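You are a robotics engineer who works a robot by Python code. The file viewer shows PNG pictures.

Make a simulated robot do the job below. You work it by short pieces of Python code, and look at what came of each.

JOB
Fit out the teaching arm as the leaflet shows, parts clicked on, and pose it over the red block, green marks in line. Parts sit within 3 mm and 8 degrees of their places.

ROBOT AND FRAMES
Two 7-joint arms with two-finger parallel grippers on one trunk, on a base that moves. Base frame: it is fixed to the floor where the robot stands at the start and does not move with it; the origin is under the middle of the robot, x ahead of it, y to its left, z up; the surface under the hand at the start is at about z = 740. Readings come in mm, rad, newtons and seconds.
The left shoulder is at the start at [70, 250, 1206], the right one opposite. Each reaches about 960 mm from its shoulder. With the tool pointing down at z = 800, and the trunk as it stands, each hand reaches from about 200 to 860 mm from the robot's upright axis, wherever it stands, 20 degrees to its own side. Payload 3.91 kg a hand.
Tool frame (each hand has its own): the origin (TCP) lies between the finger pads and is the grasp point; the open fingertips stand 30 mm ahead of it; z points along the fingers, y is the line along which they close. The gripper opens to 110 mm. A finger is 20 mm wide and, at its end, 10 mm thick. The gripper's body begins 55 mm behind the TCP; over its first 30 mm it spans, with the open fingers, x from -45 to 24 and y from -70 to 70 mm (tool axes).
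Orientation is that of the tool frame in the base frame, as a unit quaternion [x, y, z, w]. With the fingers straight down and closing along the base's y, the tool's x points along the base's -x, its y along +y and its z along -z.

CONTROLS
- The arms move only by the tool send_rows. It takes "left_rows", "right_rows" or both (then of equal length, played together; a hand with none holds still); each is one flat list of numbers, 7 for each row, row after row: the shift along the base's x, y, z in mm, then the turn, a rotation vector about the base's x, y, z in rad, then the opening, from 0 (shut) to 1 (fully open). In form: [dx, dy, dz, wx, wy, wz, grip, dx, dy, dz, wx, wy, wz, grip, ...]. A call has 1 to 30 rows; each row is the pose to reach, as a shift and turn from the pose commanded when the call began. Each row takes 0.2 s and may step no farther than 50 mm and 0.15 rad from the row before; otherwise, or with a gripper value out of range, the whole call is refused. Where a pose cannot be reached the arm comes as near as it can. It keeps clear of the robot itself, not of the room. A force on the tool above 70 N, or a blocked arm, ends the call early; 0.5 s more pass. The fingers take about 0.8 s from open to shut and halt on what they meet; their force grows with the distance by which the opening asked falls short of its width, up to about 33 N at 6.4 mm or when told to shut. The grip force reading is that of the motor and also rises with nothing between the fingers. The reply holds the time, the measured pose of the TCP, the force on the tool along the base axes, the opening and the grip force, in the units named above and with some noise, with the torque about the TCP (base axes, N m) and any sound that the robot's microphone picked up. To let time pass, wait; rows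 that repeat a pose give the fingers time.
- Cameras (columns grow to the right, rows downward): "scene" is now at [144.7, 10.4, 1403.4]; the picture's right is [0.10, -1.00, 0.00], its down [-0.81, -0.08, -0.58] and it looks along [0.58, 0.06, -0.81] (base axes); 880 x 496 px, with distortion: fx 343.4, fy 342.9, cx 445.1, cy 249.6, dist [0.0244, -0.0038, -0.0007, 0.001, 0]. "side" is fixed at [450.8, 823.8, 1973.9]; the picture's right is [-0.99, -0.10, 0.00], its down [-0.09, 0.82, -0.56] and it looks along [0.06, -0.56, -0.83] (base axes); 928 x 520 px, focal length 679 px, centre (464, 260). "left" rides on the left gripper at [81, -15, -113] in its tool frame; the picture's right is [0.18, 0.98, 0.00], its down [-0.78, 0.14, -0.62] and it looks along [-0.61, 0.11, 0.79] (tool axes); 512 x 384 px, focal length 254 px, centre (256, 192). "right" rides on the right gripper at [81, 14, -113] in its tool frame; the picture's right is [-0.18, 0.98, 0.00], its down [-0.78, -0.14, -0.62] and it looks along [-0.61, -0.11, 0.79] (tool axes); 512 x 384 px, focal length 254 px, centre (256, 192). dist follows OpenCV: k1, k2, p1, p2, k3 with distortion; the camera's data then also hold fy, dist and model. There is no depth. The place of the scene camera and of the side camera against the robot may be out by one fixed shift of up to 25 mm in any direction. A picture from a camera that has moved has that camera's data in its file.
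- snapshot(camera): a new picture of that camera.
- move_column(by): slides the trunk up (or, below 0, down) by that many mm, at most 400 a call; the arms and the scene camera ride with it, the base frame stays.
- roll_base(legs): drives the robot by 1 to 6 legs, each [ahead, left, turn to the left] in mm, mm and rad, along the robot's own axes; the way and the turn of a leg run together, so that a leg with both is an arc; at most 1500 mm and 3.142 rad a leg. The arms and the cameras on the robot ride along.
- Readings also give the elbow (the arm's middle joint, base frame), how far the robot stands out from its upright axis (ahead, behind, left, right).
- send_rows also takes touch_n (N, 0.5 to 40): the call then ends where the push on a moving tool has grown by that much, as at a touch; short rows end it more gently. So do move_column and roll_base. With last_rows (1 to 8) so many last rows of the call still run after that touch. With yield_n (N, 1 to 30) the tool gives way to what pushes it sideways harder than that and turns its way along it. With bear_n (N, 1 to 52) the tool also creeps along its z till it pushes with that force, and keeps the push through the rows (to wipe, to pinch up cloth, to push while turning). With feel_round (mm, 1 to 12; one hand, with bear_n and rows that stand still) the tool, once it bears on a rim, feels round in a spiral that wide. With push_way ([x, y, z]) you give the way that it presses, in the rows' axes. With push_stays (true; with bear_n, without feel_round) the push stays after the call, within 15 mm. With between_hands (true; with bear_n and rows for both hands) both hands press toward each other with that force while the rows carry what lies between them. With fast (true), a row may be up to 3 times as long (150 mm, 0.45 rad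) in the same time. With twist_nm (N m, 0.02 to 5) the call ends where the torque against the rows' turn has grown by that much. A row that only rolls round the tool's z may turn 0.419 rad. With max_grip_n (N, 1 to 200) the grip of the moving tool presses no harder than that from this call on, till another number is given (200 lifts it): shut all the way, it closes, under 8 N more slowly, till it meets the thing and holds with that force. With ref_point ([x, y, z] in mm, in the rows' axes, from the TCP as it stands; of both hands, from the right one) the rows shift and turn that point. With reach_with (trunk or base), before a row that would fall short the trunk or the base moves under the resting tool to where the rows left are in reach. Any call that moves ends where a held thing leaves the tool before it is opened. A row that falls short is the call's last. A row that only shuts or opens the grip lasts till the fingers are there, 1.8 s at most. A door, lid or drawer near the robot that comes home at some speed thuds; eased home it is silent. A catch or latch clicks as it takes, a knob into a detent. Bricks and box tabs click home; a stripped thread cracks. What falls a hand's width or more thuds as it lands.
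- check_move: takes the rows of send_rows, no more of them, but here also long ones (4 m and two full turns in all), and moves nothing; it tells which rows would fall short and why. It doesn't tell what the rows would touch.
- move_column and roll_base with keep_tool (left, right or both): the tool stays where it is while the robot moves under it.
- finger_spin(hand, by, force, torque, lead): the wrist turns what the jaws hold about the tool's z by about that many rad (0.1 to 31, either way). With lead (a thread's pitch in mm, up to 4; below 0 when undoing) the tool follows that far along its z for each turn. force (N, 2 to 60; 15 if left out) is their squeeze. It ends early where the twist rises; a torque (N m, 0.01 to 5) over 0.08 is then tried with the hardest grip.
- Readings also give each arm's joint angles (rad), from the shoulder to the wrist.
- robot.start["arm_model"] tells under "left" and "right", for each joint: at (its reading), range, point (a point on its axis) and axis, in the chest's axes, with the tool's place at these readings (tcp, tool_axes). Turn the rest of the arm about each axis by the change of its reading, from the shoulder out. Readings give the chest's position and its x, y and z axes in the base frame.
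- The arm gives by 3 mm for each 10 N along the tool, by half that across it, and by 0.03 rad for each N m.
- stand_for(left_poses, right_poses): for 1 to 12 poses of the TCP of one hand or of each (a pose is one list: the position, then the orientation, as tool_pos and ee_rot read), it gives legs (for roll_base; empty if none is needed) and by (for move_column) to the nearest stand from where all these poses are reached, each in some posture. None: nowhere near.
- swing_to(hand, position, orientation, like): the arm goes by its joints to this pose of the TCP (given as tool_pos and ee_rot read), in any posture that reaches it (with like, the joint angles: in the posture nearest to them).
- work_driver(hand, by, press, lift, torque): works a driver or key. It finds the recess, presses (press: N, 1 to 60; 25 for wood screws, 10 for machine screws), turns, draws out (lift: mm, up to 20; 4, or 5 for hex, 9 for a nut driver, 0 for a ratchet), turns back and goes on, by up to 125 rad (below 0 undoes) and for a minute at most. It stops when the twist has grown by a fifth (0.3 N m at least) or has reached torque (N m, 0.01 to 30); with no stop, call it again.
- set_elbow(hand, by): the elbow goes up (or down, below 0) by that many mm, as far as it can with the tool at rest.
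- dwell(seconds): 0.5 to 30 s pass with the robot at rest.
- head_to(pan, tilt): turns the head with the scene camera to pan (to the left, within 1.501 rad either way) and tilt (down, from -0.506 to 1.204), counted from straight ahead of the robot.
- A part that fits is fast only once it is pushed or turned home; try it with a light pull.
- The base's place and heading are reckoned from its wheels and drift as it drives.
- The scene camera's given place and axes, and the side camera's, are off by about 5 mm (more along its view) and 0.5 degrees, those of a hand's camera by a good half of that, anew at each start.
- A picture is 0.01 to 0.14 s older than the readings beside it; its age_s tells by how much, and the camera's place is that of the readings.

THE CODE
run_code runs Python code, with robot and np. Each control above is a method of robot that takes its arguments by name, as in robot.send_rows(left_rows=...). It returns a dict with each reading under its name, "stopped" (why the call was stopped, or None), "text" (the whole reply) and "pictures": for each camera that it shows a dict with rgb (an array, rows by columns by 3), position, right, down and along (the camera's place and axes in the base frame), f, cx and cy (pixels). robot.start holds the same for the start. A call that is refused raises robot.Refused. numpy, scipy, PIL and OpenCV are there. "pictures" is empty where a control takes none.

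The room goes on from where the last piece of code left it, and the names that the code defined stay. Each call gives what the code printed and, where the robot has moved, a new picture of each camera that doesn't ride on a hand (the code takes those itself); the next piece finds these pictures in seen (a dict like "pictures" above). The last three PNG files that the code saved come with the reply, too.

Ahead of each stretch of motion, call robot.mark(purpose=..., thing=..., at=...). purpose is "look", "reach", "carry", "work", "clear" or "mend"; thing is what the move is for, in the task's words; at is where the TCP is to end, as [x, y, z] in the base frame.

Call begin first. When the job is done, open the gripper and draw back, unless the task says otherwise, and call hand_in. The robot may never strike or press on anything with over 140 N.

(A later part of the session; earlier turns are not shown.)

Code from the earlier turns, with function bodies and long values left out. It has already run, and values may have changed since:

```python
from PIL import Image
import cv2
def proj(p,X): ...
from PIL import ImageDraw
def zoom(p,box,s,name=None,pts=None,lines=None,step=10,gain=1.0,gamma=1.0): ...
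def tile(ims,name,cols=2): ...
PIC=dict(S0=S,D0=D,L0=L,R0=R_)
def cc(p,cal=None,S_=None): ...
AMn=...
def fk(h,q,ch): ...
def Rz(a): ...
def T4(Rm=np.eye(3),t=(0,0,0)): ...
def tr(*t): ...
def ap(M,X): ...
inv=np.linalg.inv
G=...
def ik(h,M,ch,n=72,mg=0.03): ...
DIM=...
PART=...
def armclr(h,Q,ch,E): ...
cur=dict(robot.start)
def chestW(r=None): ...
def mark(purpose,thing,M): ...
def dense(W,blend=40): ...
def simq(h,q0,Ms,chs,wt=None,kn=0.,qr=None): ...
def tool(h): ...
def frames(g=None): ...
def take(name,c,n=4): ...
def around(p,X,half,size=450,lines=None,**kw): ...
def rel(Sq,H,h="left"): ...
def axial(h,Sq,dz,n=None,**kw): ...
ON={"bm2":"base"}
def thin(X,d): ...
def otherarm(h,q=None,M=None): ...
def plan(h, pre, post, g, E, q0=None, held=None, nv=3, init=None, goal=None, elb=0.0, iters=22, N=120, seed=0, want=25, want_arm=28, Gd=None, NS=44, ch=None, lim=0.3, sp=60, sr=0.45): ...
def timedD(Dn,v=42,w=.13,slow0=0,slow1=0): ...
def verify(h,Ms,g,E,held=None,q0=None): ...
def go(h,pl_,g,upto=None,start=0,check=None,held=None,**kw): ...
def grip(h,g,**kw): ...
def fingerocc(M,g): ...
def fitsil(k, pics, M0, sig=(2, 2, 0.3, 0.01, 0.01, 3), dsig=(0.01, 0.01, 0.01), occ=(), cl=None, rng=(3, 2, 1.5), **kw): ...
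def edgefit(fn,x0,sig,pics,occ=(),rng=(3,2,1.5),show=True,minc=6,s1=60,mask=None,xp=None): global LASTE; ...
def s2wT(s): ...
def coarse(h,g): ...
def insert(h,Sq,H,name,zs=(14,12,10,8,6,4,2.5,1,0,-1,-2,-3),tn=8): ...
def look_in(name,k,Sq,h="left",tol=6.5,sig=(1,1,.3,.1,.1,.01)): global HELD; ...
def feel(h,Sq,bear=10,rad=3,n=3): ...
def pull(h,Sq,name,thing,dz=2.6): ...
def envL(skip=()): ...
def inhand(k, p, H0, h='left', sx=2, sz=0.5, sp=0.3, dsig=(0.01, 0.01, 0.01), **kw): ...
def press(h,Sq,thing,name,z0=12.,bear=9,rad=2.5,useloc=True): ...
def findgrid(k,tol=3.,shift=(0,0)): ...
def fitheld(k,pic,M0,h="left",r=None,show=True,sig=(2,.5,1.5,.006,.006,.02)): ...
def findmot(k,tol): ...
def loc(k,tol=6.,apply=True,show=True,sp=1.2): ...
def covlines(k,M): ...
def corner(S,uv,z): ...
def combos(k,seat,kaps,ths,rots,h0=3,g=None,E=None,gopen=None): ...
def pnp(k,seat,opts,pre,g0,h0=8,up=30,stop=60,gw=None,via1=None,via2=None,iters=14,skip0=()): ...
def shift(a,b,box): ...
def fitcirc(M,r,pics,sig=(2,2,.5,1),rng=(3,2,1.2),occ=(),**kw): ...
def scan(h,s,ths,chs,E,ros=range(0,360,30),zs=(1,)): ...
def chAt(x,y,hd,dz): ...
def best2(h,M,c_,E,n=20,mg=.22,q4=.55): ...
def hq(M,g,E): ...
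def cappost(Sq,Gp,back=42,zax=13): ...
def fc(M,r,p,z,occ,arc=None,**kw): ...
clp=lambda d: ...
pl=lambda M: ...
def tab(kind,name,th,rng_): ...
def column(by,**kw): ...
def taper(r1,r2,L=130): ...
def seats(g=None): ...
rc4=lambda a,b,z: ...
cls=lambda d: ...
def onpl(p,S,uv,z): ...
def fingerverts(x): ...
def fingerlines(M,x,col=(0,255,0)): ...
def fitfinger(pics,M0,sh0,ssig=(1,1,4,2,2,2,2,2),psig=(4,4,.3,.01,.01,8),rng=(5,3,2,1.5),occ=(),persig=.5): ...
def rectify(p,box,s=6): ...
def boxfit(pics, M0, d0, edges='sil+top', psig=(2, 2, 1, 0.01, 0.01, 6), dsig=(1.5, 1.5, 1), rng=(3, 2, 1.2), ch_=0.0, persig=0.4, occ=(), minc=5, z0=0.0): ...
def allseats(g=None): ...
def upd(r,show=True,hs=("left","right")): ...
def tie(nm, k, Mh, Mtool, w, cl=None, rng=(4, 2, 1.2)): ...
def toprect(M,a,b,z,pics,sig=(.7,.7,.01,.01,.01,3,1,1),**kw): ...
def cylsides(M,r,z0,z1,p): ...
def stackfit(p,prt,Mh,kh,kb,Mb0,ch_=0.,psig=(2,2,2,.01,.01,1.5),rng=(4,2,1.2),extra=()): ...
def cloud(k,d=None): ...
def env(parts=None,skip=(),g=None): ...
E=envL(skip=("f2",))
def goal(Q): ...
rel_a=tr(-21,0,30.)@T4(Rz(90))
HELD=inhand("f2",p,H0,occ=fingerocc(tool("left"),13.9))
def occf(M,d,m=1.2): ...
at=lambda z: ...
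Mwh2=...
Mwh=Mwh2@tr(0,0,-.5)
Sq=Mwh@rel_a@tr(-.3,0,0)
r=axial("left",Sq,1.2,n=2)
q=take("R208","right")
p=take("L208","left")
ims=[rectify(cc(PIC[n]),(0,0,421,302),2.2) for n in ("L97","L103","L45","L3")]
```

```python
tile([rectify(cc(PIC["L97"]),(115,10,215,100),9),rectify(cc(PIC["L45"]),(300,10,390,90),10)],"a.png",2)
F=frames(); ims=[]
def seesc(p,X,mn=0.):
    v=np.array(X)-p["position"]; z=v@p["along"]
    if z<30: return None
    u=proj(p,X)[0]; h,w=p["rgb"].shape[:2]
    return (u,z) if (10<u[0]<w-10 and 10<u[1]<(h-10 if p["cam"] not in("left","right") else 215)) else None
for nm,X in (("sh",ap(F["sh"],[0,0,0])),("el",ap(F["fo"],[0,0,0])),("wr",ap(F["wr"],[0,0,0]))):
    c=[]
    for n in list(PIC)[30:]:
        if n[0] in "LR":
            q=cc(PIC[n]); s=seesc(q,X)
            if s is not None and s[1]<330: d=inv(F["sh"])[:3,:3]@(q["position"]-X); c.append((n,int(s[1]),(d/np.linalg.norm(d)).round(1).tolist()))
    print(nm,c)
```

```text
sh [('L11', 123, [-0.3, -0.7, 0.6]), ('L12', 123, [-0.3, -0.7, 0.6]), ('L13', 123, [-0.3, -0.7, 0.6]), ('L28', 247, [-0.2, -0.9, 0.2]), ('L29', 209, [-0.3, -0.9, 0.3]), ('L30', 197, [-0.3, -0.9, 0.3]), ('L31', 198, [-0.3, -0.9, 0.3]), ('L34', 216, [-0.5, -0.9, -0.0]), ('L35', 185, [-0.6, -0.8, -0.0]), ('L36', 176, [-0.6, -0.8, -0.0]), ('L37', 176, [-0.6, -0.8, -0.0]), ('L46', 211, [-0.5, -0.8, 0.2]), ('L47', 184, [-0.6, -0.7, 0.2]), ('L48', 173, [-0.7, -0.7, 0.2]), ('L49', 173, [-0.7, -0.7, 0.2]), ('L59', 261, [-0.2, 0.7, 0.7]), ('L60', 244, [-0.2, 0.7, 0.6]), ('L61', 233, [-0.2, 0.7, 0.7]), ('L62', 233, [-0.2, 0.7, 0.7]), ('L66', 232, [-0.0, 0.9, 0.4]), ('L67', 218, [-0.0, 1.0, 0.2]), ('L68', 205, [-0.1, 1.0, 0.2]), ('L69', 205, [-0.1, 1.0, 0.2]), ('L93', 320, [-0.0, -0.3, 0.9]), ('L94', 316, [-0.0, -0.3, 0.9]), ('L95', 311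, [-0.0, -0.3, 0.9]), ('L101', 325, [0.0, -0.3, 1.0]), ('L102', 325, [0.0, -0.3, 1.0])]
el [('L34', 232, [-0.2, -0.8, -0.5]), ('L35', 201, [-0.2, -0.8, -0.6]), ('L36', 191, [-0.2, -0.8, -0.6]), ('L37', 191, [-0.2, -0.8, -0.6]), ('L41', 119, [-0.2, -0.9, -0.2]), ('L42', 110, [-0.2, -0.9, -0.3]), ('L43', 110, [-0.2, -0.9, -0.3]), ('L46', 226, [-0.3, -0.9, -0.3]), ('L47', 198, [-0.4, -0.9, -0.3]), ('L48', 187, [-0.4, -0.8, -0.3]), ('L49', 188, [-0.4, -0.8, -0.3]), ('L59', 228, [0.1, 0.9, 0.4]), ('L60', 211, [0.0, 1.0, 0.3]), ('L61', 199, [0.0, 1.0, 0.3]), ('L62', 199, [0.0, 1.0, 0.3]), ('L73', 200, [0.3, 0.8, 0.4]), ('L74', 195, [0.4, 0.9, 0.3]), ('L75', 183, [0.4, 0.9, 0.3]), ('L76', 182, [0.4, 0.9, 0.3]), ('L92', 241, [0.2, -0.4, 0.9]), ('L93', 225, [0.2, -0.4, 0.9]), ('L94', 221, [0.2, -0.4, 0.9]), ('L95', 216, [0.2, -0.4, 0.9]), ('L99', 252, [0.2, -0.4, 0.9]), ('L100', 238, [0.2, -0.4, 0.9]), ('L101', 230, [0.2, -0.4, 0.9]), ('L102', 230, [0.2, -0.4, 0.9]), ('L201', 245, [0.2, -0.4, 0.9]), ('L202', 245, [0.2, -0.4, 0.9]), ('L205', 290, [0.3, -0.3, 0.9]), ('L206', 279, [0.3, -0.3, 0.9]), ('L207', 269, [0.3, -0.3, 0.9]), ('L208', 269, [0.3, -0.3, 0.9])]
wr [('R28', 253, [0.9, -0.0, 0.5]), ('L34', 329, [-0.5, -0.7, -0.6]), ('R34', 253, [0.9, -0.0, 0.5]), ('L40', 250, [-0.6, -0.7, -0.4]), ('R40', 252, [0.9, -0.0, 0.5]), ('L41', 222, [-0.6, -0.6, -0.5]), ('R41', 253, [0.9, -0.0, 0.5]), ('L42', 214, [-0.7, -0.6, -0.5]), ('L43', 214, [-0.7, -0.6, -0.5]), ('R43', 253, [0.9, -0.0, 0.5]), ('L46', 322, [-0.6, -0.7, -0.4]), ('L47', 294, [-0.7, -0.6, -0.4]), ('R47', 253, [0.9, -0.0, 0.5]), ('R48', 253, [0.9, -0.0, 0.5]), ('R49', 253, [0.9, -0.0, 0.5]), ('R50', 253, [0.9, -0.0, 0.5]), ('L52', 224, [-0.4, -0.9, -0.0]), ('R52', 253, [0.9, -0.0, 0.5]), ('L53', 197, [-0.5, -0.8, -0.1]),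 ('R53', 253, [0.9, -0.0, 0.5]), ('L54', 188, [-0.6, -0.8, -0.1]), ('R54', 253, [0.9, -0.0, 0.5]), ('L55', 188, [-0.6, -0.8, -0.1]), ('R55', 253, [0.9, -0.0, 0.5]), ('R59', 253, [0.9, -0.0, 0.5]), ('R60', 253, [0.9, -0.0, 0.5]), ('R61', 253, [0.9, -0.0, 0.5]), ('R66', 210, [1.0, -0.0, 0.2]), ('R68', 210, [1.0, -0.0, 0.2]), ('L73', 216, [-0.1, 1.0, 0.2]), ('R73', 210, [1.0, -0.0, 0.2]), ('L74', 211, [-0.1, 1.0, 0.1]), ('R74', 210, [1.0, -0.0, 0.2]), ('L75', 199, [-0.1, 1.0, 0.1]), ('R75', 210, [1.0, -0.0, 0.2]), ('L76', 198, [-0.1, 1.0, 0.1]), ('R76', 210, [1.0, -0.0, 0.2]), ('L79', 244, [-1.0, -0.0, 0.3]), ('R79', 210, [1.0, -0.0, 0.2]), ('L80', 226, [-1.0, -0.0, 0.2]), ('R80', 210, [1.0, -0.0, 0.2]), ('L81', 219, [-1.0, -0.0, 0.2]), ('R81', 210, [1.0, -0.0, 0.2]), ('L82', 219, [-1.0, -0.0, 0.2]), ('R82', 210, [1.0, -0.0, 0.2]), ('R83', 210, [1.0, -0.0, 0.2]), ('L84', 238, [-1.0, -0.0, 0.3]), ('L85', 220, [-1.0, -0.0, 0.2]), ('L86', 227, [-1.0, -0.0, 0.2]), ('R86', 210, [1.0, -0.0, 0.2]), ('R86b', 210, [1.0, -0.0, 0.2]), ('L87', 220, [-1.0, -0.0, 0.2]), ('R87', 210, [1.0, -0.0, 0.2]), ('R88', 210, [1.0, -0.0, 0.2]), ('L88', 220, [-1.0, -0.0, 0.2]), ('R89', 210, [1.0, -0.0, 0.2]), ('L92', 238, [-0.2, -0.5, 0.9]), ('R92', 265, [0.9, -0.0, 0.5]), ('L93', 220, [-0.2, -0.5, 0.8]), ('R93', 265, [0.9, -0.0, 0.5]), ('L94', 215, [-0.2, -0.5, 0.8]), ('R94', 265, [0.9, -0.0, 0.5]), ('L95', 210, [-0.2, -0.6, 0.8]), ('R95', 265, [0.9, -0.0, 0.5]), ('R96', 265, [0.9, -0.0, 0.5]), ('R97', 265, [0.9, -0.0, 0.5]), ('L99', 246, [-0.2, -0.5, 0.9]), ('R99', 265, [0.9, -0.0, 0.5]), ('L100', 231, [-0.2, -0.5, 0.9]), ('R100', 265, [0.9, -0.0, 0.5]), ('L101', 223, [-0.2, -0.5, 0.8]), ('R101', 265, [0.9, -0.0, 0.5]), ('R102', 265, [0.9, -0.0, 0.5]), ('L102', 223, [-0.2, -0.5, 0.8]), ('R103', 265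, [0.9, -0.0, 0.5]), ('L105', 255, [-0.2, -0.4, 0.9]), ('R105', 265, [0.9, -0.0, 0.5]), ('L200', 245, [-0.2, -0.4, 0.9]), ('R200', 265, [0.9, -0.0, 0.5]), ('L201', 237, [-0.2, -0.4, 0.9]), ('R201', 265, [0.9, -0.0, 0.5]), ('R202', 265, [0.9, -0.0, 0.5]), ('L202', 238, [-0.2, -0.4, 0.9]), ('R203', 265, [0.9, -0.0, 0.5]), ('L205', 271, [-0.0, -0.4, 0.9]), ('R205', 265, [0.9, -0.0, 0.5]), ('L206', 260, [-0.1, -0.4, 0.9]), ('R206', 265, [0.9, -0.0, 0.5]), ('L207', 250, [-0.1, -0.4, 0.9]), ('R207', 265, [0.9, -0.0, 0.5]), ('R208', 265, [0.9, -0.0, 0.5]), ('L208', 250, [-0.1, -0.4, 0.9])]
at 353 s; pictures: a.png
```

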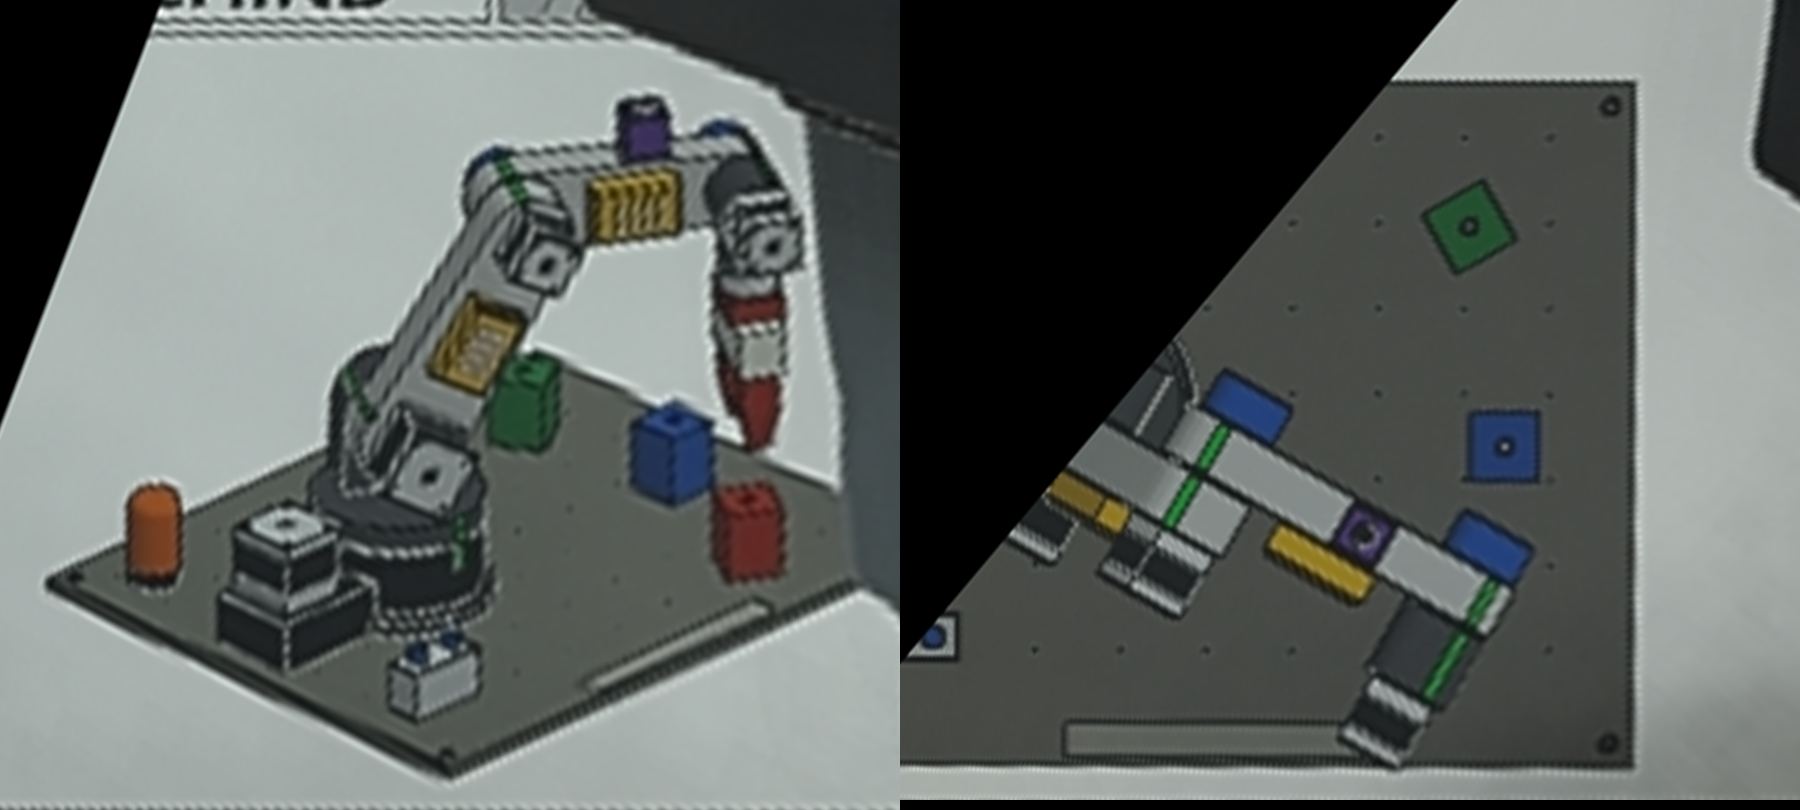

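```python
F=frames()
def vw(n,X,half=55,size=450,**kw): 
    im=around(cc(PIC[n]),X,half,size=size,**kw); ImageDraw.Draw(im).text((200,20),n,fill=(255,0,255)); return im
sh=F["sh"][:3,3]; el=F["fo"][:3,3]; wr=F["wr"][:3,3]
tile([vw(n,sh,gamma=.7) for n in ("L11","L28","L34","L46","L59","L60","L66","L93")],"a.png",4)
tile([vw(n,el,gamma=.7) for n in ("L34","L46","L59","L60","L73","L92","L99","L205")],"b.png",4)
tile([vw(n,ap(F["wr"],[15,-10,0]),gamma=.7) for n in ("R28","R66","L40","L52","L73","L84","L92","L205")],"c.png",4)
```

```text
at 353 s; pictures: a.png, b.png, c.png
```

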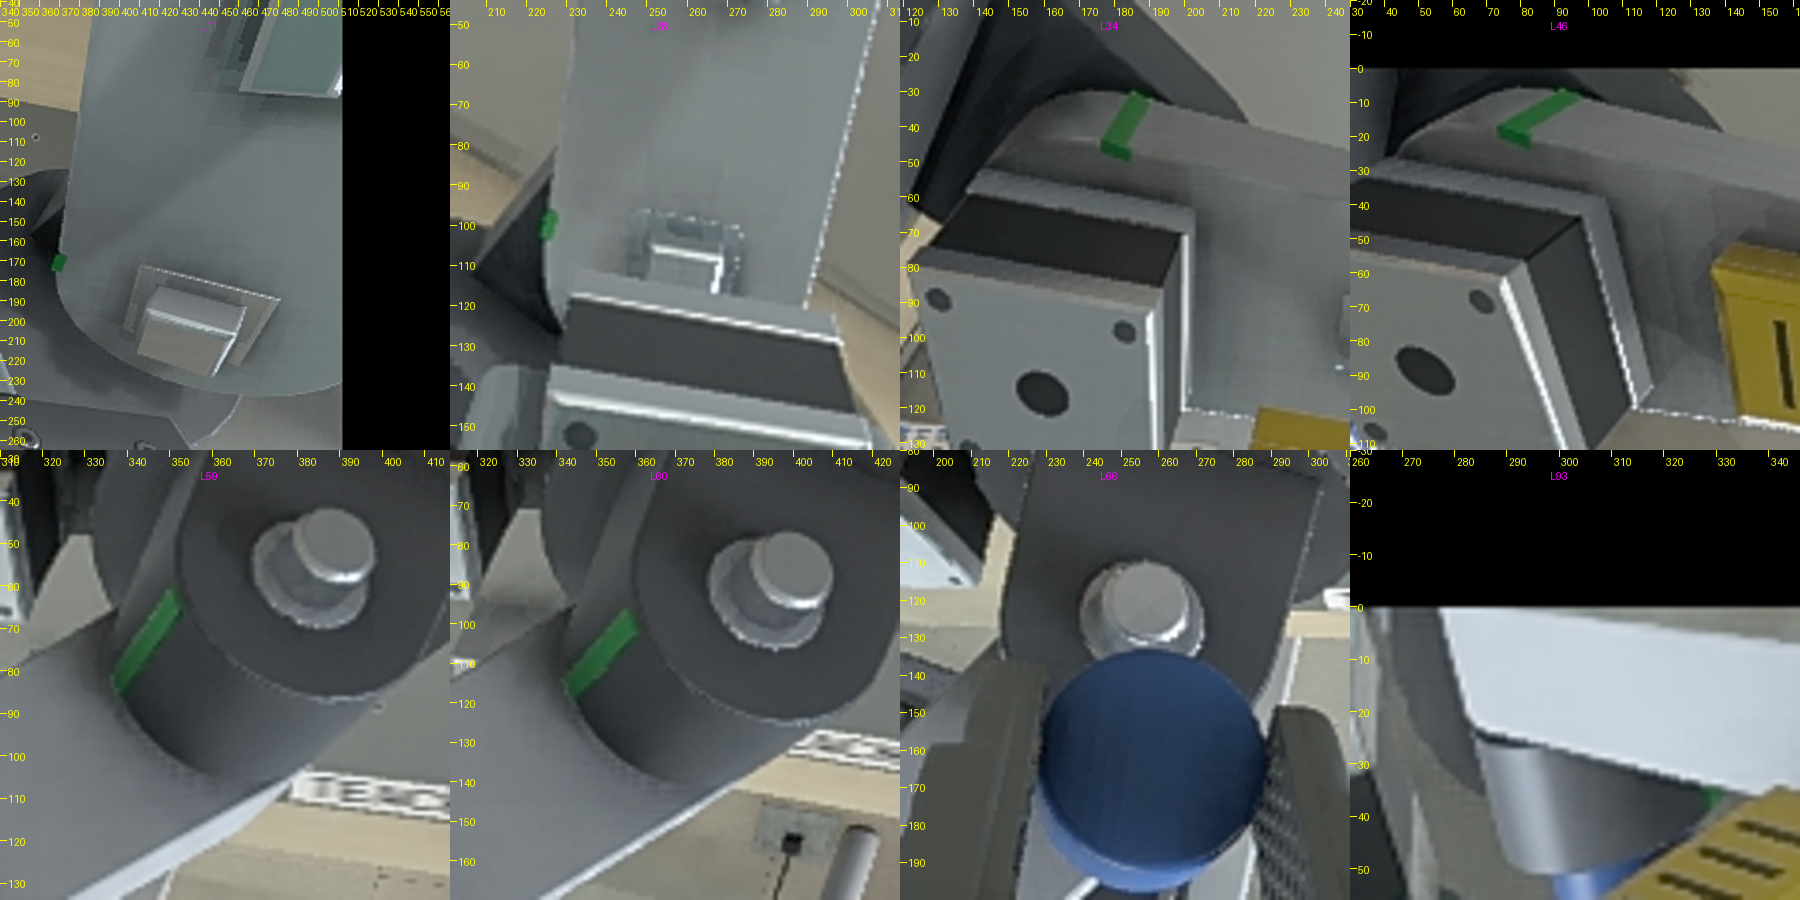

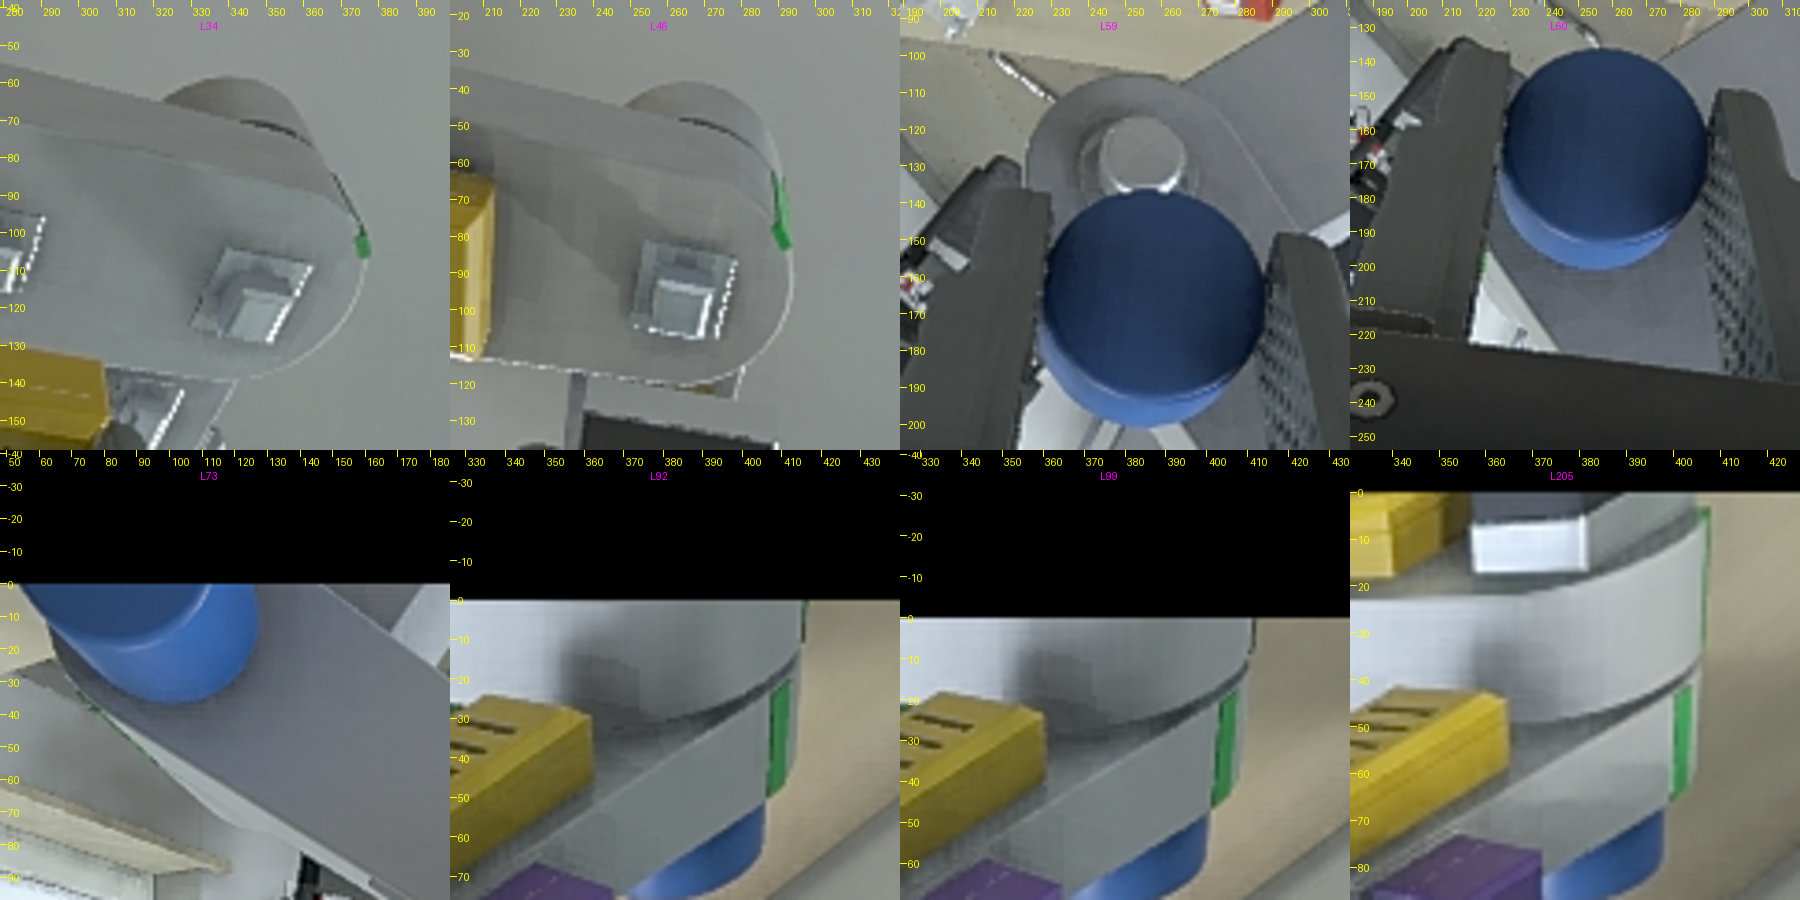

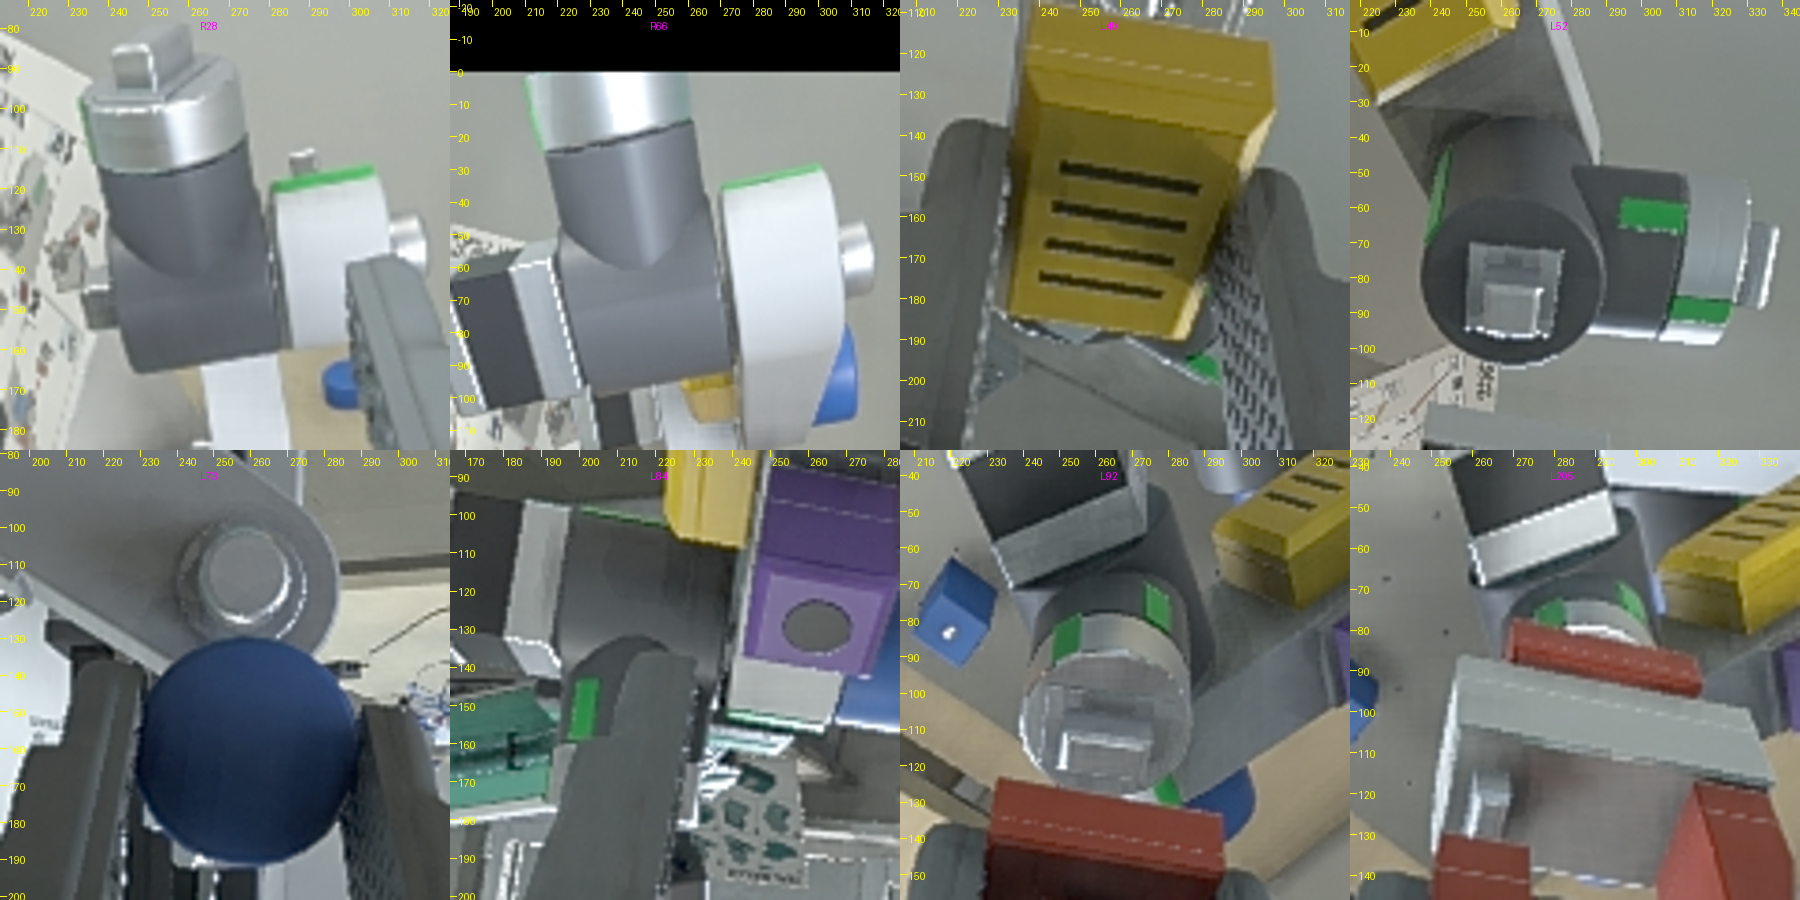

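```python
def unwrap(p,Fr,R,y0,y1,axis="y",s=2.4,sy=3.):
    an=np.radians(np.arange(-180,180,1/s)); ys=np.arange(y0,y1,1/sy); A,Y=np.meshgrid(an,ys); Rr=R(Y) if callable(R) else R
    if axis=="y": P=np.stack([Rr*np.cos(A),Y,Rr*np.sin(A)],-1); N=np.stack([np.cos(A),0*A,np.sin(A)],-1)
    else: P=np.stack([Rr*np.cos(A),Rr*np.sin(A),Y],-1); N=np.stack([np.cos(A),np.sin(A),0*A],-1)
    Pw=ap(Fr,P.reshape(-1,3)); Nw=N.reshape(-1,3)@Fr[:3,:3].T; vis=(((p["position"]-Pw)*Nw).sum(1)>0).reshape(A.shape)
    q=proj(p,Pw)-.5; im=cv2.remap(p["rgb"],q[:,0].reshape(A.shape).astype(np.float32),q[:,1].reshape(A.shape).astype(np.float32),cv2.INTER_CUBIC); im[~vis]//=5
    f=im.astype(float); gr=(f[...,1]>1.35*f[...,0])&(f[...,1]>1.25*f[...,2])&(f[...,1]>35)&vis
    from scipy import ndimage
    lb,n=ndimage.label(gr); out=[(round(float(np.degrees(A[lb==i]).mean()),1),round(float(np.percentile(np.degrees(A[lb==i]),95)-np.percentile(np.degrees(A[lb==i]),5))),round(float(Y[lb==i].min())),round(float(Y[lb==i].max()))) for i in range(1,n+1) if (lb==i).sum()>150]
    im=Image.fromarray(im); d=ImageDraw.Draw(im)
    for x in range(-180,180,30): d.line([((x+180)*s,0),((x+180)*s,8)],fill=(255,255,0)); d.text(((x+180)*s+2,2),str(x),fill=(255,255,0))
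    return im,out
print(G["ur"],G["fr"])
def jf(F,k): return T4(F["sh"][:3,:3],F[k][:3,3])
for nm,k_,R,yr,ns in (("sh","sh",lambda Y:np.where(Y>0,29.5,G["ur"]+.7),(-32,36),("L34","L46","L59","L60","L28")),("el","fo",lambda Y:np.where(Y>0,25.7,G["ur"]+.7),(-32,30),("L46","L34","L92","L99","L205","L60")),("wr","wr",21.,(-42,30),("R28","R66","L52","L53","L84","L92"))):
    ims=[]
    for n in ns:
        im,o=unwrap(cc(PIC[n]),jf(F,k_),R,*yr); print(nm,n,o); ims.append(im)
    tile(ims,nm+".png",2)
for n in ("L52","L53","L92","L93","L84","R28","L205"):
    print("roll",n,unwrap(cc(PIC[n]),T4(F["sh"][:3,:3],F["roll"][:3,3]),18.5,-36,2,axis="z")[1])
```

```text
27.0 22.0
sh L34 [(-157.7, 11, -30, 1)]
sh L46 [(-160.2, 12, -29, 2)]
sh L59 [(143.5, 14, -3, 31)]
sh L60 [(142.2, 14, -3, 31)]
sh L28 []
el L46 [(162.7, 14, -32, -7), (147.4, 11, 0, 12)]
el L34 []
el L92 [(130.7, 15, 1, 25)]
el L99 [(135.2, 17, 4, 28)]
el L205 [(137.0, 12, -32, -28), (138.2, 22, 4, 29)]
el L60 [(125.5, 5, 0, 24)]
wr R28 [(100.0, 23, 2, 27)]
wr R66 [(88.0, 16, 2, 26)]
wr L52 [(-115.8, 27, -42, 9)]
wr L53 [(-119.5, 20, -42, 0)]
wr L84 [(-127.0, 14, -36, -18), (93.1, 28, -34, -27)]
wr L92 [(65.5, 29, -32, -19), (128.7, 17, -30, -17), (91.1, 15, 17, 26)]
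roll L52 [(-144.7, 20, -29, -14), (-84.2, 17, -15, 0)]
roll L53 [(-143.3, 18, -29, -14), (-81.5, 18, -14, 0)]
roll L92 [(-145.5, 22, -31, -13), (-84.5, 18, -16, 1)]
roll L93 [(-153.6, 26, -35, -16), (-91.0, 17, -15, 1)]
roll L84 [(-151.9, 21, -29, -14), (-124.1, 6, -7, -3)]
roll R28 []
roll L205 [(-154.9, 33, -36, -9), (-89.1, 16, -11, 2)]
at 353 s; pictures: sh.png, el.png, wr.png
```

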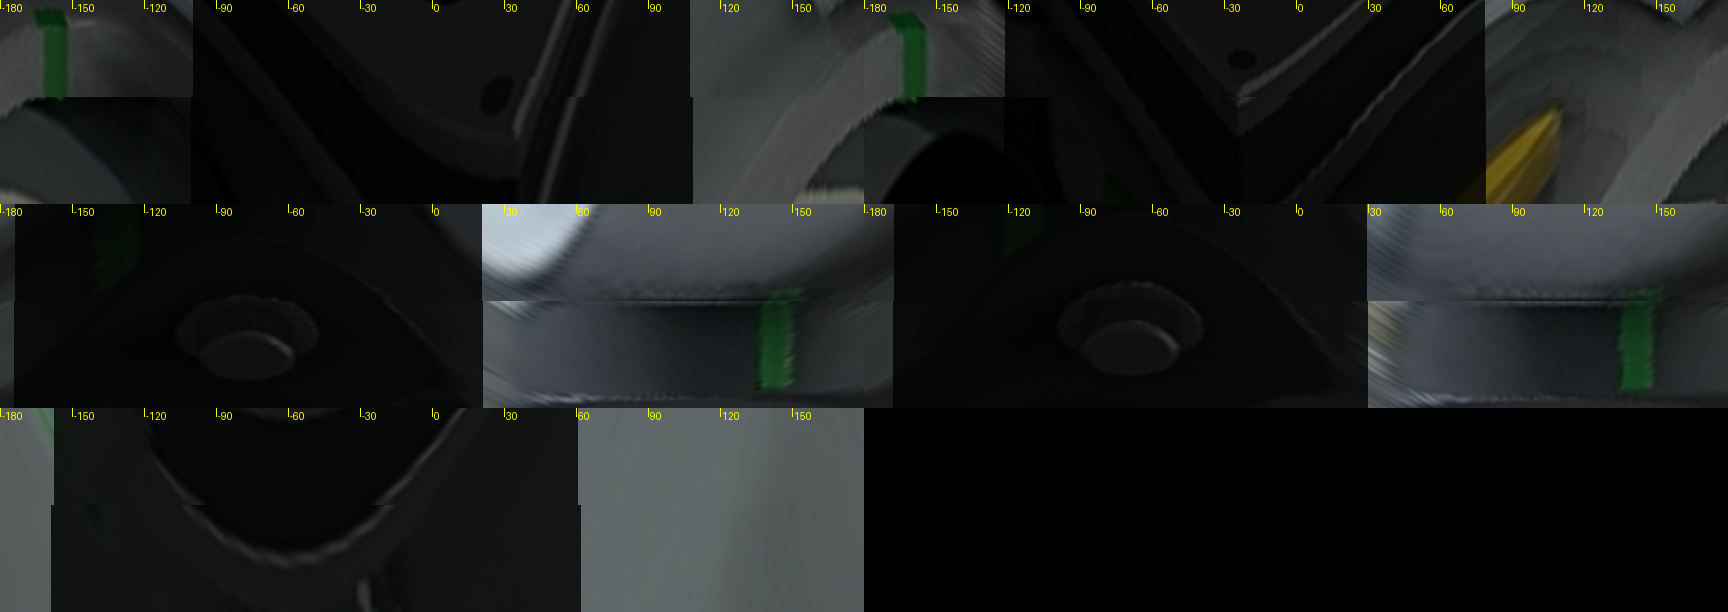

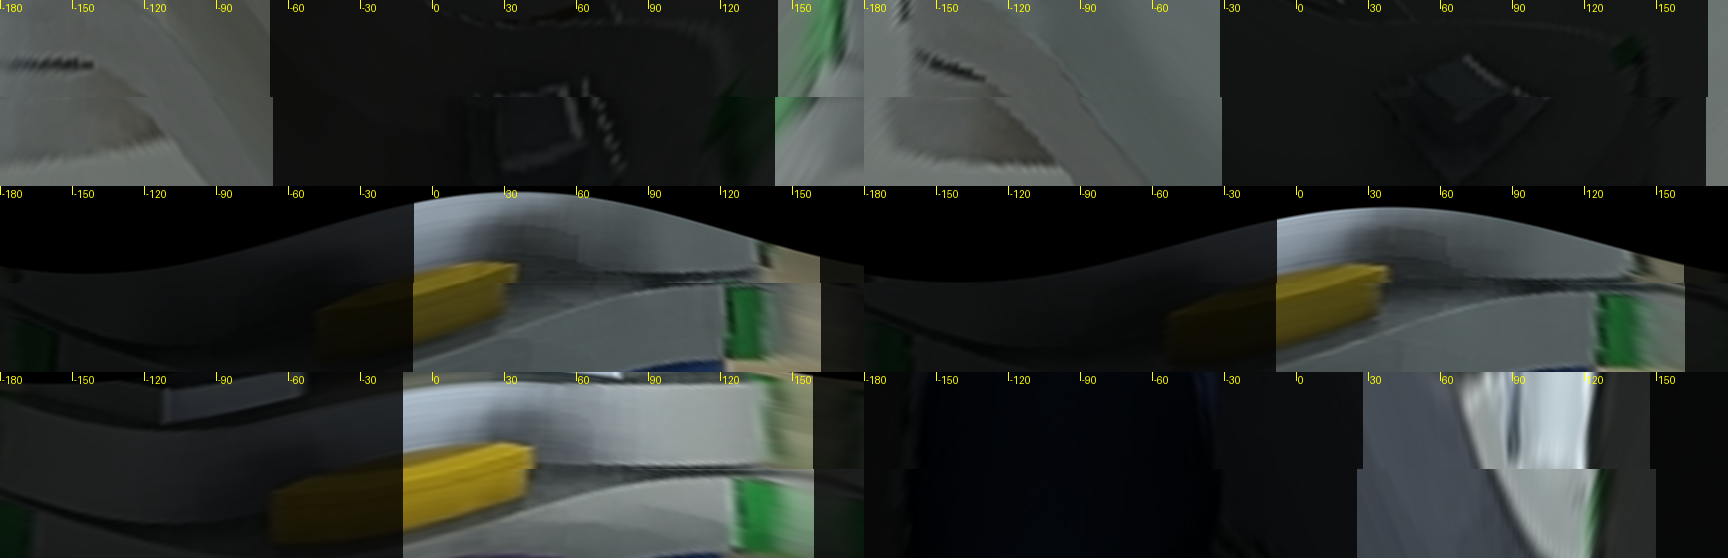

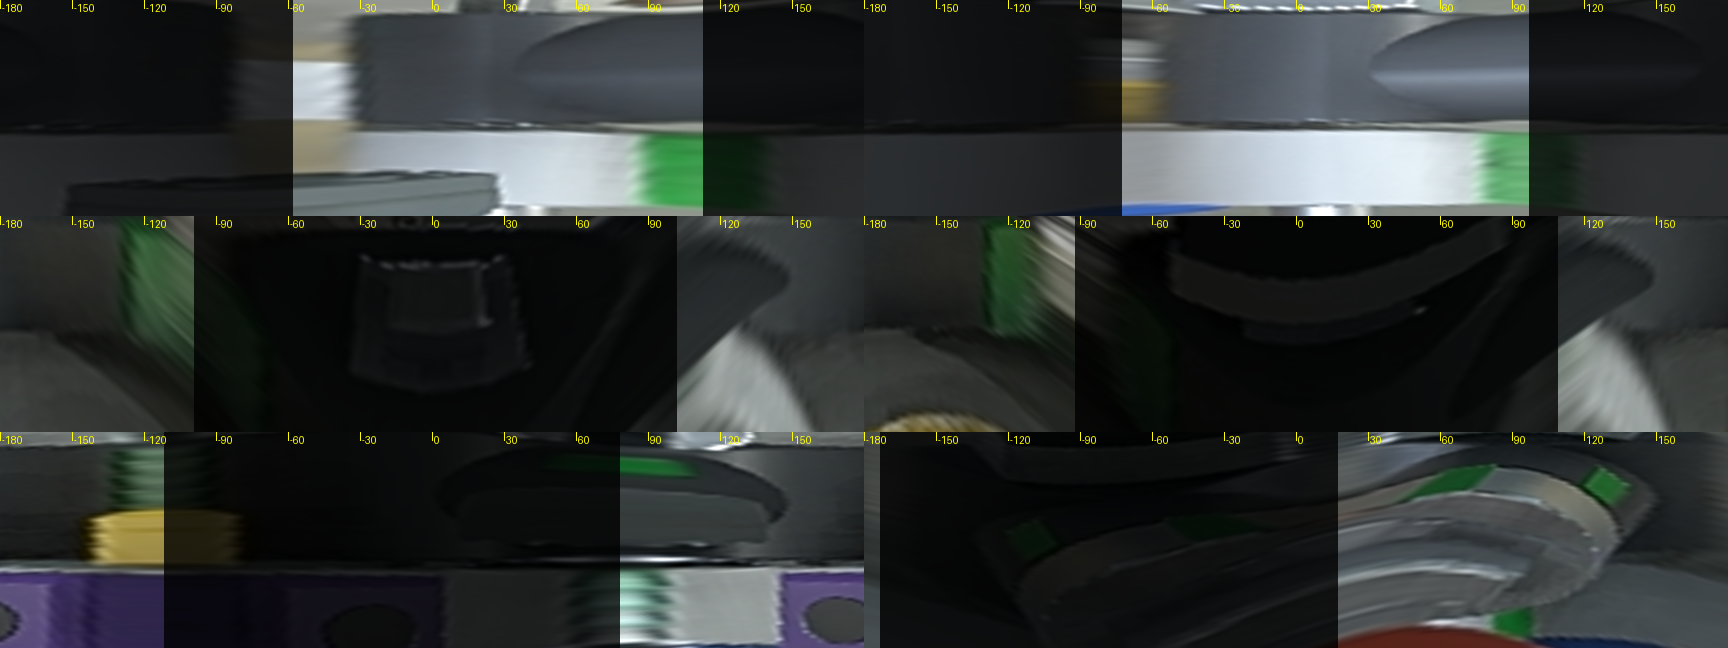

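```python
G0=dict(G); PART0={k_:M.copy() for k_,M in PART.items()}; ST0=allseats(G0)
def partsat(g):
    St=allseats(g); return {k_:St[ON[k_]]@inv(ST0[ON[k_]])@PART0[k_] for k_ in PART0}
def gj(ro=0,s=0,e=0,w=0,y=0):
    g=dict(G0); g["roll"]+=ro; g["a1"]+=s; g["a2"]+=s+e; g["a3"]+=s+e+w; g["yaw"]+=y; return g
def envat(g): return env(partsat(g),g=g)
Fr=frames(G0)["roll"]; print(Fr.round(2)); print((inv(Fr)@ST0["fl"]).round(2)); print((inv(Fr)@Mwh).round(2)); print(tool("right").round(2), np.round(cur["right_joint angles"],2), AMn["right"]["rng"].round(2).tolist())
print({k_:DIM[k_] for k_ in("sm1","sm2","bm1")}, G0)
```

```text
[[  -0.9    0.4    0.   505.1]
 [  -0.4   -0.9    0.  -246.4]
 [   0.     0.     1.  1094.1]
 [   0.     0.     0.     1. ]]
[[ 1.  0. -0. -0.]
 [ 0.  1. -0.  0.]
 [ 0. -0.  1.  0.]
 [ 0.  0.  0.  1.]]
[[-1.   0.   0.  -1.1]
 [-0.  -1.  -0.   0.3]
 [ 0.  -0.   1.  17.7]
 [ 0.   0.   0.   1. ]]
[[   0.     0.8    0.6  433.3]
 [  -0.    -0.6    0.8 -343.9]
 [   1.    -0.    -0.  1101.4]
 [   0.     0.     0.     1. ]] [-0.3  0.7 -0.2  1.9 -0.9  1.1 -1.8] [[-1.15, 2.97], [-0.4, 2.57], [-2.57, 2.57], [0.03, 2.51], [-2.86, 2.86], [-2.01, 2.01], [-3.0, 3.0]]
{'sm1': (32, 32, 33.5), 'sm2': (32, 32, 33.5), 'bm1': (42, 42, 42)} {'x0': 551.1108490447807, 'y0': -224.94000426628705, 'zp': 747.0400654784374, 'psi': -96.39167738557718, 'hs': 109.7, 'yaw': -30.0, 'a1': 119.9, 'a2': 30.1, 'a3': 90.1, 'roll': -30.1, 'L1': 140.3, 'L2': 129.6, 'uf': -29.0, 'ub': -2.0, 'ur': 27.0, 'ff': 2.0, 'fb': 26.8, 'fr': 22.0, 'wf': -39.0, 'wr': 20.3, 'wy': -20.0, 'wl': 50.7, 'wcr': 18.0, 'ph': 9.0, 'bx': -88.8, 'bz': 32.1, 'lx': np.float64(-90.01292620842676), 'ly': np.float64(104.80972425308629), 'sx': -79.7, 'sy': -110.0, 'c1': 72.0, 'c2': 66.8, 'pu': 78.0, 'ax': 0.0, 'ay':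 -5.0, 'fsh': 33.0, 'pz': 25.5}
at 353 s; pictures: none, as the robot has not moved
```

```python
def ringgrip(depth=13.,h=-2.5,flip=False):
    # tool in the roll frame: z toward the axis (from +x), x up
    R_=np.c_[[0,0,1.],[0,1.,0],[-1.,0,0]]
    if flip: R_=R_@Rz(180)
    return T4(R_,(depth,0,h))
Gr=ringgrip(); print((Fr@Gr).round(2))
def jpath(order,step=6.):
    tgt=dict(ro=-59.9,s=-59.9,e=29.8,w=-150.); c=dict(ro=0,s=0,e=0,w=0); out=[dict(c)]
    for j in order:
        n=int(np.ceil(abs(tgt[j])/step))
        for x in np.linspace(0,tgt[j],n+1)[1:]: c[j]=x; out.append(dict(c))
    return out
M0=tool("right"); Mg=Fr@Gr; appr=dense([M0,Mg@tr(0,0,-55),Mg],30)[::4]+[Mg]
ch=chestW()
for order in (("ro","s","e","w"),("ro","e","s","w"),("ro","w","e","s")):
    J=jpath(order); Ms=[frames(gj(**c))["roll"]@Gr for c in J]
    Q,bad=simq("right",cur["right_joint angles"],appr+Ms,ch); Q=Q[len(appr):]; rng=AMn["right"]["rng"]
    mg=np.minimum(Q-rng[:,0],rng[:,1]-Q); d,ds=armclr("right",Q,ch,E)
    print(order,"miss",round(bad,1),"margin",mg.min(0).round(2).tolist(),"arm",round(d.min()),"self",round(ds.min()),"min|q6|",np.abs(Q[:,5]).min().round(2))
    for i in range(0,len(Q),5): print("   ",{a_:round(b_) for a_,b_ in J[i].items()},np.round(Q[i],2).tolist(),Ms[i][:3,3].round(0).tolist())
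```

```text
[[   0.     0.4    0.9  493.1]
 [   0.    -0.9    0.4 -251.6]
 [   1.     0.    -0.  1091.6]
 [   0.     0.     0.     1. ]]
('ro', 's', 'e', 'w') miss 55.0 margin [0.33, 0.01, 2.18, 0.43, 1.62, 1.19, 0.2] arm 131 self 76 min|q6| 0.21
    {'ro': 0, 's': 0, 'e': 0, 'w': 0} [-0.49, 0.34, -0.35, 2.03, -1.23, 0.47, -1.82] [493.0, -252.0, 1092.0]
    {'ro': -30, 's': 0, 'e': 0, 'w': 0} [-0.73, -0.16, -0.21, 2.05, -1.18, 0.36, -2.26] [492.0, -245.0, 1092.0]
    {'ro': -60, 's': 0, 'e': 0, 'w': 0} [-0.81, -0.39, -0.2, 2.08, -0.83, 0.21, -2.73] [495.0, -239.0, 1092.0]
    {'ro': -60, 's': -30, 'e': 0, 'w': 0} [-0.77, -0.34, -0.03, 1.91, -0.2, 0.44, -2.7] [428.0, -329.0, 1039.0]
    {'ro': -60, 's': -60, 'e': 0, 'w': 0} [-0.65, -0.11, 0.02, 1.6, 0.09, 0.63, -2.25] [387.0, -385.0, 938.0]
    {'ro': -60, 's': -60, 'e': 30, 'w': 0} [-0.76, -0.2, 0.06, 1.89, -0.13, 0.45, -2.61] [387.0, -385.0, 1020.0]
    {'ro': -60, 's': -60, 'e': 30, 'w': -30} [-0.74, -0.09, 0.02, 1.83, 0.12, 0.49, -2.25] [376.0, -399.0, 1002.0]
    {'ro': -60, 's': -60, 'e': 30, 'w': -60} [-0.71, 0.02, -0.05, 1.75, 0.34, 0.56, -1.89] [372.0, -404.0, 978.0]
    {'ro': -60, 's': -60, 'e': 30, 'w': -90} [-0.66, 0.1, -0.15, 1.66, 0.53, 0.65, -1.5] [376.0, -399.0, 954.0]
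    {'ro': -60, 's': -60, 'e': 30, 'w': -120} [-0.61, 0.16, -0.27, 1.59, 0.69, 0.74, -1.1] [387.0, -385.0, 937.0]
    {'ro': -60, 's': -60, 'e': 30, 'w': -150} [-0.56, 0.2, -0.39, 1.56, 0.82, 0.82, -0.69] [401.0, -366.0, 930.0]
('ro', 'e', 's', 'w') miss 57.2 margin [0.31, 0.01, 2.09, 0.29, 1.48, 1.21, 0.11] arm 127 self 75 min|q6| 0.02
    {'ro': 0, 's': 0, 'e': 0, 'w': 0} [-0.49, 0.34, -0.35, 2.03, -1.23, 0.47, -1.82] [493.0, -252.0, 1092.0]
    {'ro': -30, 's': 0, 'e': 0, 'w': 0} [-0.73, -0.16, -0.21, 2.05, -1.18, 0.36, -2.26] [492.0, -245.0, 1092.0]
    {'ro': -60, 's': 0, 'e': 0, 'w': 0} [-0.81, -0.39, -0.2, 2.08, -0.83, 0.21, -2.73] [495.0, -239.0, 1092.0]
    {'ro': -60, 's': 0, 'e': 30, 'w': 0} [-0.77, -0.39, -0.48, 2.14, -1.35, -0.15, -2.89] [537.0, -181.0, 1132.0]
    {'ro': -60, 's': -30, 'e': 30, 'w': 0} [-0.84, -0.39, -0.12, 2.2, -1.18, 0.15, -2.32] [453.0, -295.0, 1110.0]
    {'ro': -60, 's': -60, 'e': 30, 'w': 0} [-0.75, -0.23, 0.09, 1.89, -0.2, 0.46, -2.54] [387.0, -385.0, 1020.0]
    {'ro': -60, 's': -60, 'e': 30, 'w': -30} [-0.74, -0.12, 0.05, 1.83, 0.04, 0.48, -2.19] [376.0, -399.0, 1002.0]
    {'ro': -60, 's': -60, 'e': 30, 'w': -60} [-0.71, -0.01, -0.02, 1.75, 0.27, 0.55, -1.83] [372.0, -404.0, 978.0]
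    {'ro': -60, 's': -60, 'e': 30, 'w': -90} [-0.67, 0.07, -0.12, 1.66, 0.47, 0.64, -1.46] [376.0, -399.0, 954.0]
    {'ro': -60, 's': -60, 'e': 30, 'w': -120} [-0.62, 0.13, -0.24, 1.59, 0.63, 0.72, -1.06] [387.0, -385.0, 937.0]
    {'ro': -60, 's': -60, 'e': 30, 'w': -150} [-0.57, 0.17, -0.36, 1.56, 0.77, 0.79, -0.66] [401.0, -366.0, 930.0]
('ro', 'w', 'e', 's') miss 55.0 margin [0.33, 0.01, 2.08, 0.43, 1.62, 1.13, 0.13] arm 131 self 76 min|q6| 0.21
    {'ro': 0, 's': 0, 'e': 0, 'w': 0} [-0.49, 0.34, -0.35, 2.03, -1.23, 0.47, -1.82] [493.0, -252.0, 1092.0]
    {'ro': -30, 's': 0, 'e': 0, 'w': 0} [-0.73, -0.16, -0.21, 2.05, -1.18, 0.36, -2.26] [492.0, -245.0, 1092.0]
    {'ro': -60, 's': 0, 'e': 0, 'w': 0} [-0.81, -0.39, -0.2, 2.08, -0.83, 0.21, -2.73] [495.0, -239.0, 1092.0]
    {'ro': -60, 's': 0, 'e': 0, 'w': -30} [-0.81, -0.39, -0.21, 1.96, -0.17, 0.4, -2.87] [480.0, -258.0, 1085.0]
    {'ro': -60, 's': 0, 'e': 0, 'w': -60} [-0.78, -0.32, -0.24, 1.92, 0.18, 0.43, -2.66] [470.0, -272.0, 1068.0]
    {'ro': -60, 's': 0, 'e': 0, 'w': -90} [-0.73, -0.21, -0.28, 1.86, 0.42, 0.5, -2.3] [466.0, -278.0, 1043.0]
    {'ro': -60, 's': 0, 'e': 0, 'w': -120} [-0.66, -0.12, -0.36, 1.77, 0.62, 0.61, -1.91] [470.0, -272.0, 1019.0]
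    {'ro': -60, 's': 0, 'e': 0, 'w': -150} [-0.59, -0.05, -0.47, 1.69, 0.78, 0.72, -1.5] [480.0, -258.0, 1002.0]
    {'ro': -60, 's': 0, 'e': 30, 'w': -150} [-0.7, -0.23, -0.42, 1.85, 0.6, 0.55, -2.03] [498.0, -234.0, 1066.0]
    {'ro': -60, 's': -30, 'e': 30, 'w': -150} [-0.66, 0.06, -0.39, 1.83, 0.84, 0.65, -1.46] [439.0, -315.0, 1020.0]
    {'ro': -60, 's': -60, 'e': 30, 'w': -150} [-0.52, 0.27, -0.48, 1.56, 0.94, 0.88, -0.76] [401.0, -366.0, 930.0]
at 353 s; pictures: none, as the robot has not moved
```

```python
Mc=frames(gj(ro=-60))["roll"]@Gr
Qs=ik("right",Mc,ch,80,mg=.02); Qs=Qs[np.argsort(Qs[:,2])]; d,ds=armclr("right",Qs,ch,E)
for q,a_,b_ in list(zip(Qs,d,ds))[::3]: print(np.round(q,2).tolist(),round(a_),round(b_),fk("right",q,ch)[2][3].round(0))
print(fk("right",np.array(cur["right_joint angles"]),ch)[2].round(0), ch[0])
```

```text
[0.48, 0.39, -1.87, 1.93, -1.16, -1.94, -1.42] 123 192 [ 240. -475. 1163.]
[0.42, 0.41, -1.8, 1.93, -1.21, -1.88, -1.45] 128 194 [ 218. -469. 1155.]
[0.28, 0.43, -1.64, 1.93, 1.84, 1.75, 1.65] 134 196 [ 175. -453. 1141.]
[0.22, 0.43, -1.57, 1.93, 1.8, 1.68, 1.64] 136 196 [ 154. -442. 1135.]
[0.08, 0.42, -1.42, 1.93, -1.43, -1.55, -1.53] 138 196 [ 115. -417. 1127.]
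[0.01, 0.41, -1.34, 1.93, -1.47, -1.49, -1.54] 138 196 [  97. -402. 1124.]
[-0.12, 0.37, -1.2, 1.93, 1.59, 1.35, 1.59] 138 196 [  63. -368. 1121.]
[-0.18, 0.35, -1.13, 1.93, 1.55, 1.29, 1.59] 138 196 [  48. -349. 1121.]
[-0.29, 0.29, -0.99, 1.93, -1.68, -1.15, -1.54] 138 196 [  22. -310. 1123.]
[-0.34, 0.25, -0.93, 1.93, -1.72, -1.09, -1.53] 138 189 [  11. -289. 1126.]
[-0.44, 0.17, -0.82, 1.93, 1.32, 0.96, 1.64] 138 166 [  -7. -245. 1134.]
[-0.49, 0.13, -0.76, 1.93, -1.88, -0.89, -1.47] 138 155 [ -13. -222. 1139.]
[-0.57, 0.03, -0.66, 1.93, 1.14, 0.77, 1.73] 138 133 [ -20. -177. 1152.]
[-0.6, -0.02, -0.61, 1.93, 1.06, 0.71, 1.78] 138 123 [ -21. -154. 1160.]
[-0.67, -0.12, -0.52, 1.93, -2.26, -0.6, -1.24] 138 105 [ -18. -110. 1178.]
[-0.7, -0.18, -0.47, 1.93, -2.37, -0.55, -1.16] 138 97 [ -14.  -88. 1187.]
[-0.75, -0.29, -0.39, 1.93, 0.49, 0.47, 2.21] 138 86 [  -1.  -48. 1208.]
[-0.78, -0.35, -0.35, 1.93, 0.33, 0.44, 2.35] 138 81 [   8.  -28. 1219.]
[[ 192. -208. 1499.]
 [ 156. -274. 1499.]
 [  93. -322. 1409.]
 [ -38. -441. 1191.]
 [  72. -464. 1151.]
 [ 318. -495. 1104.]
 [ 350. -451. 1104.]] [ 220.4  -22.4 1498.9]
at 353 s; pictures: none, as the robot has not moved
```

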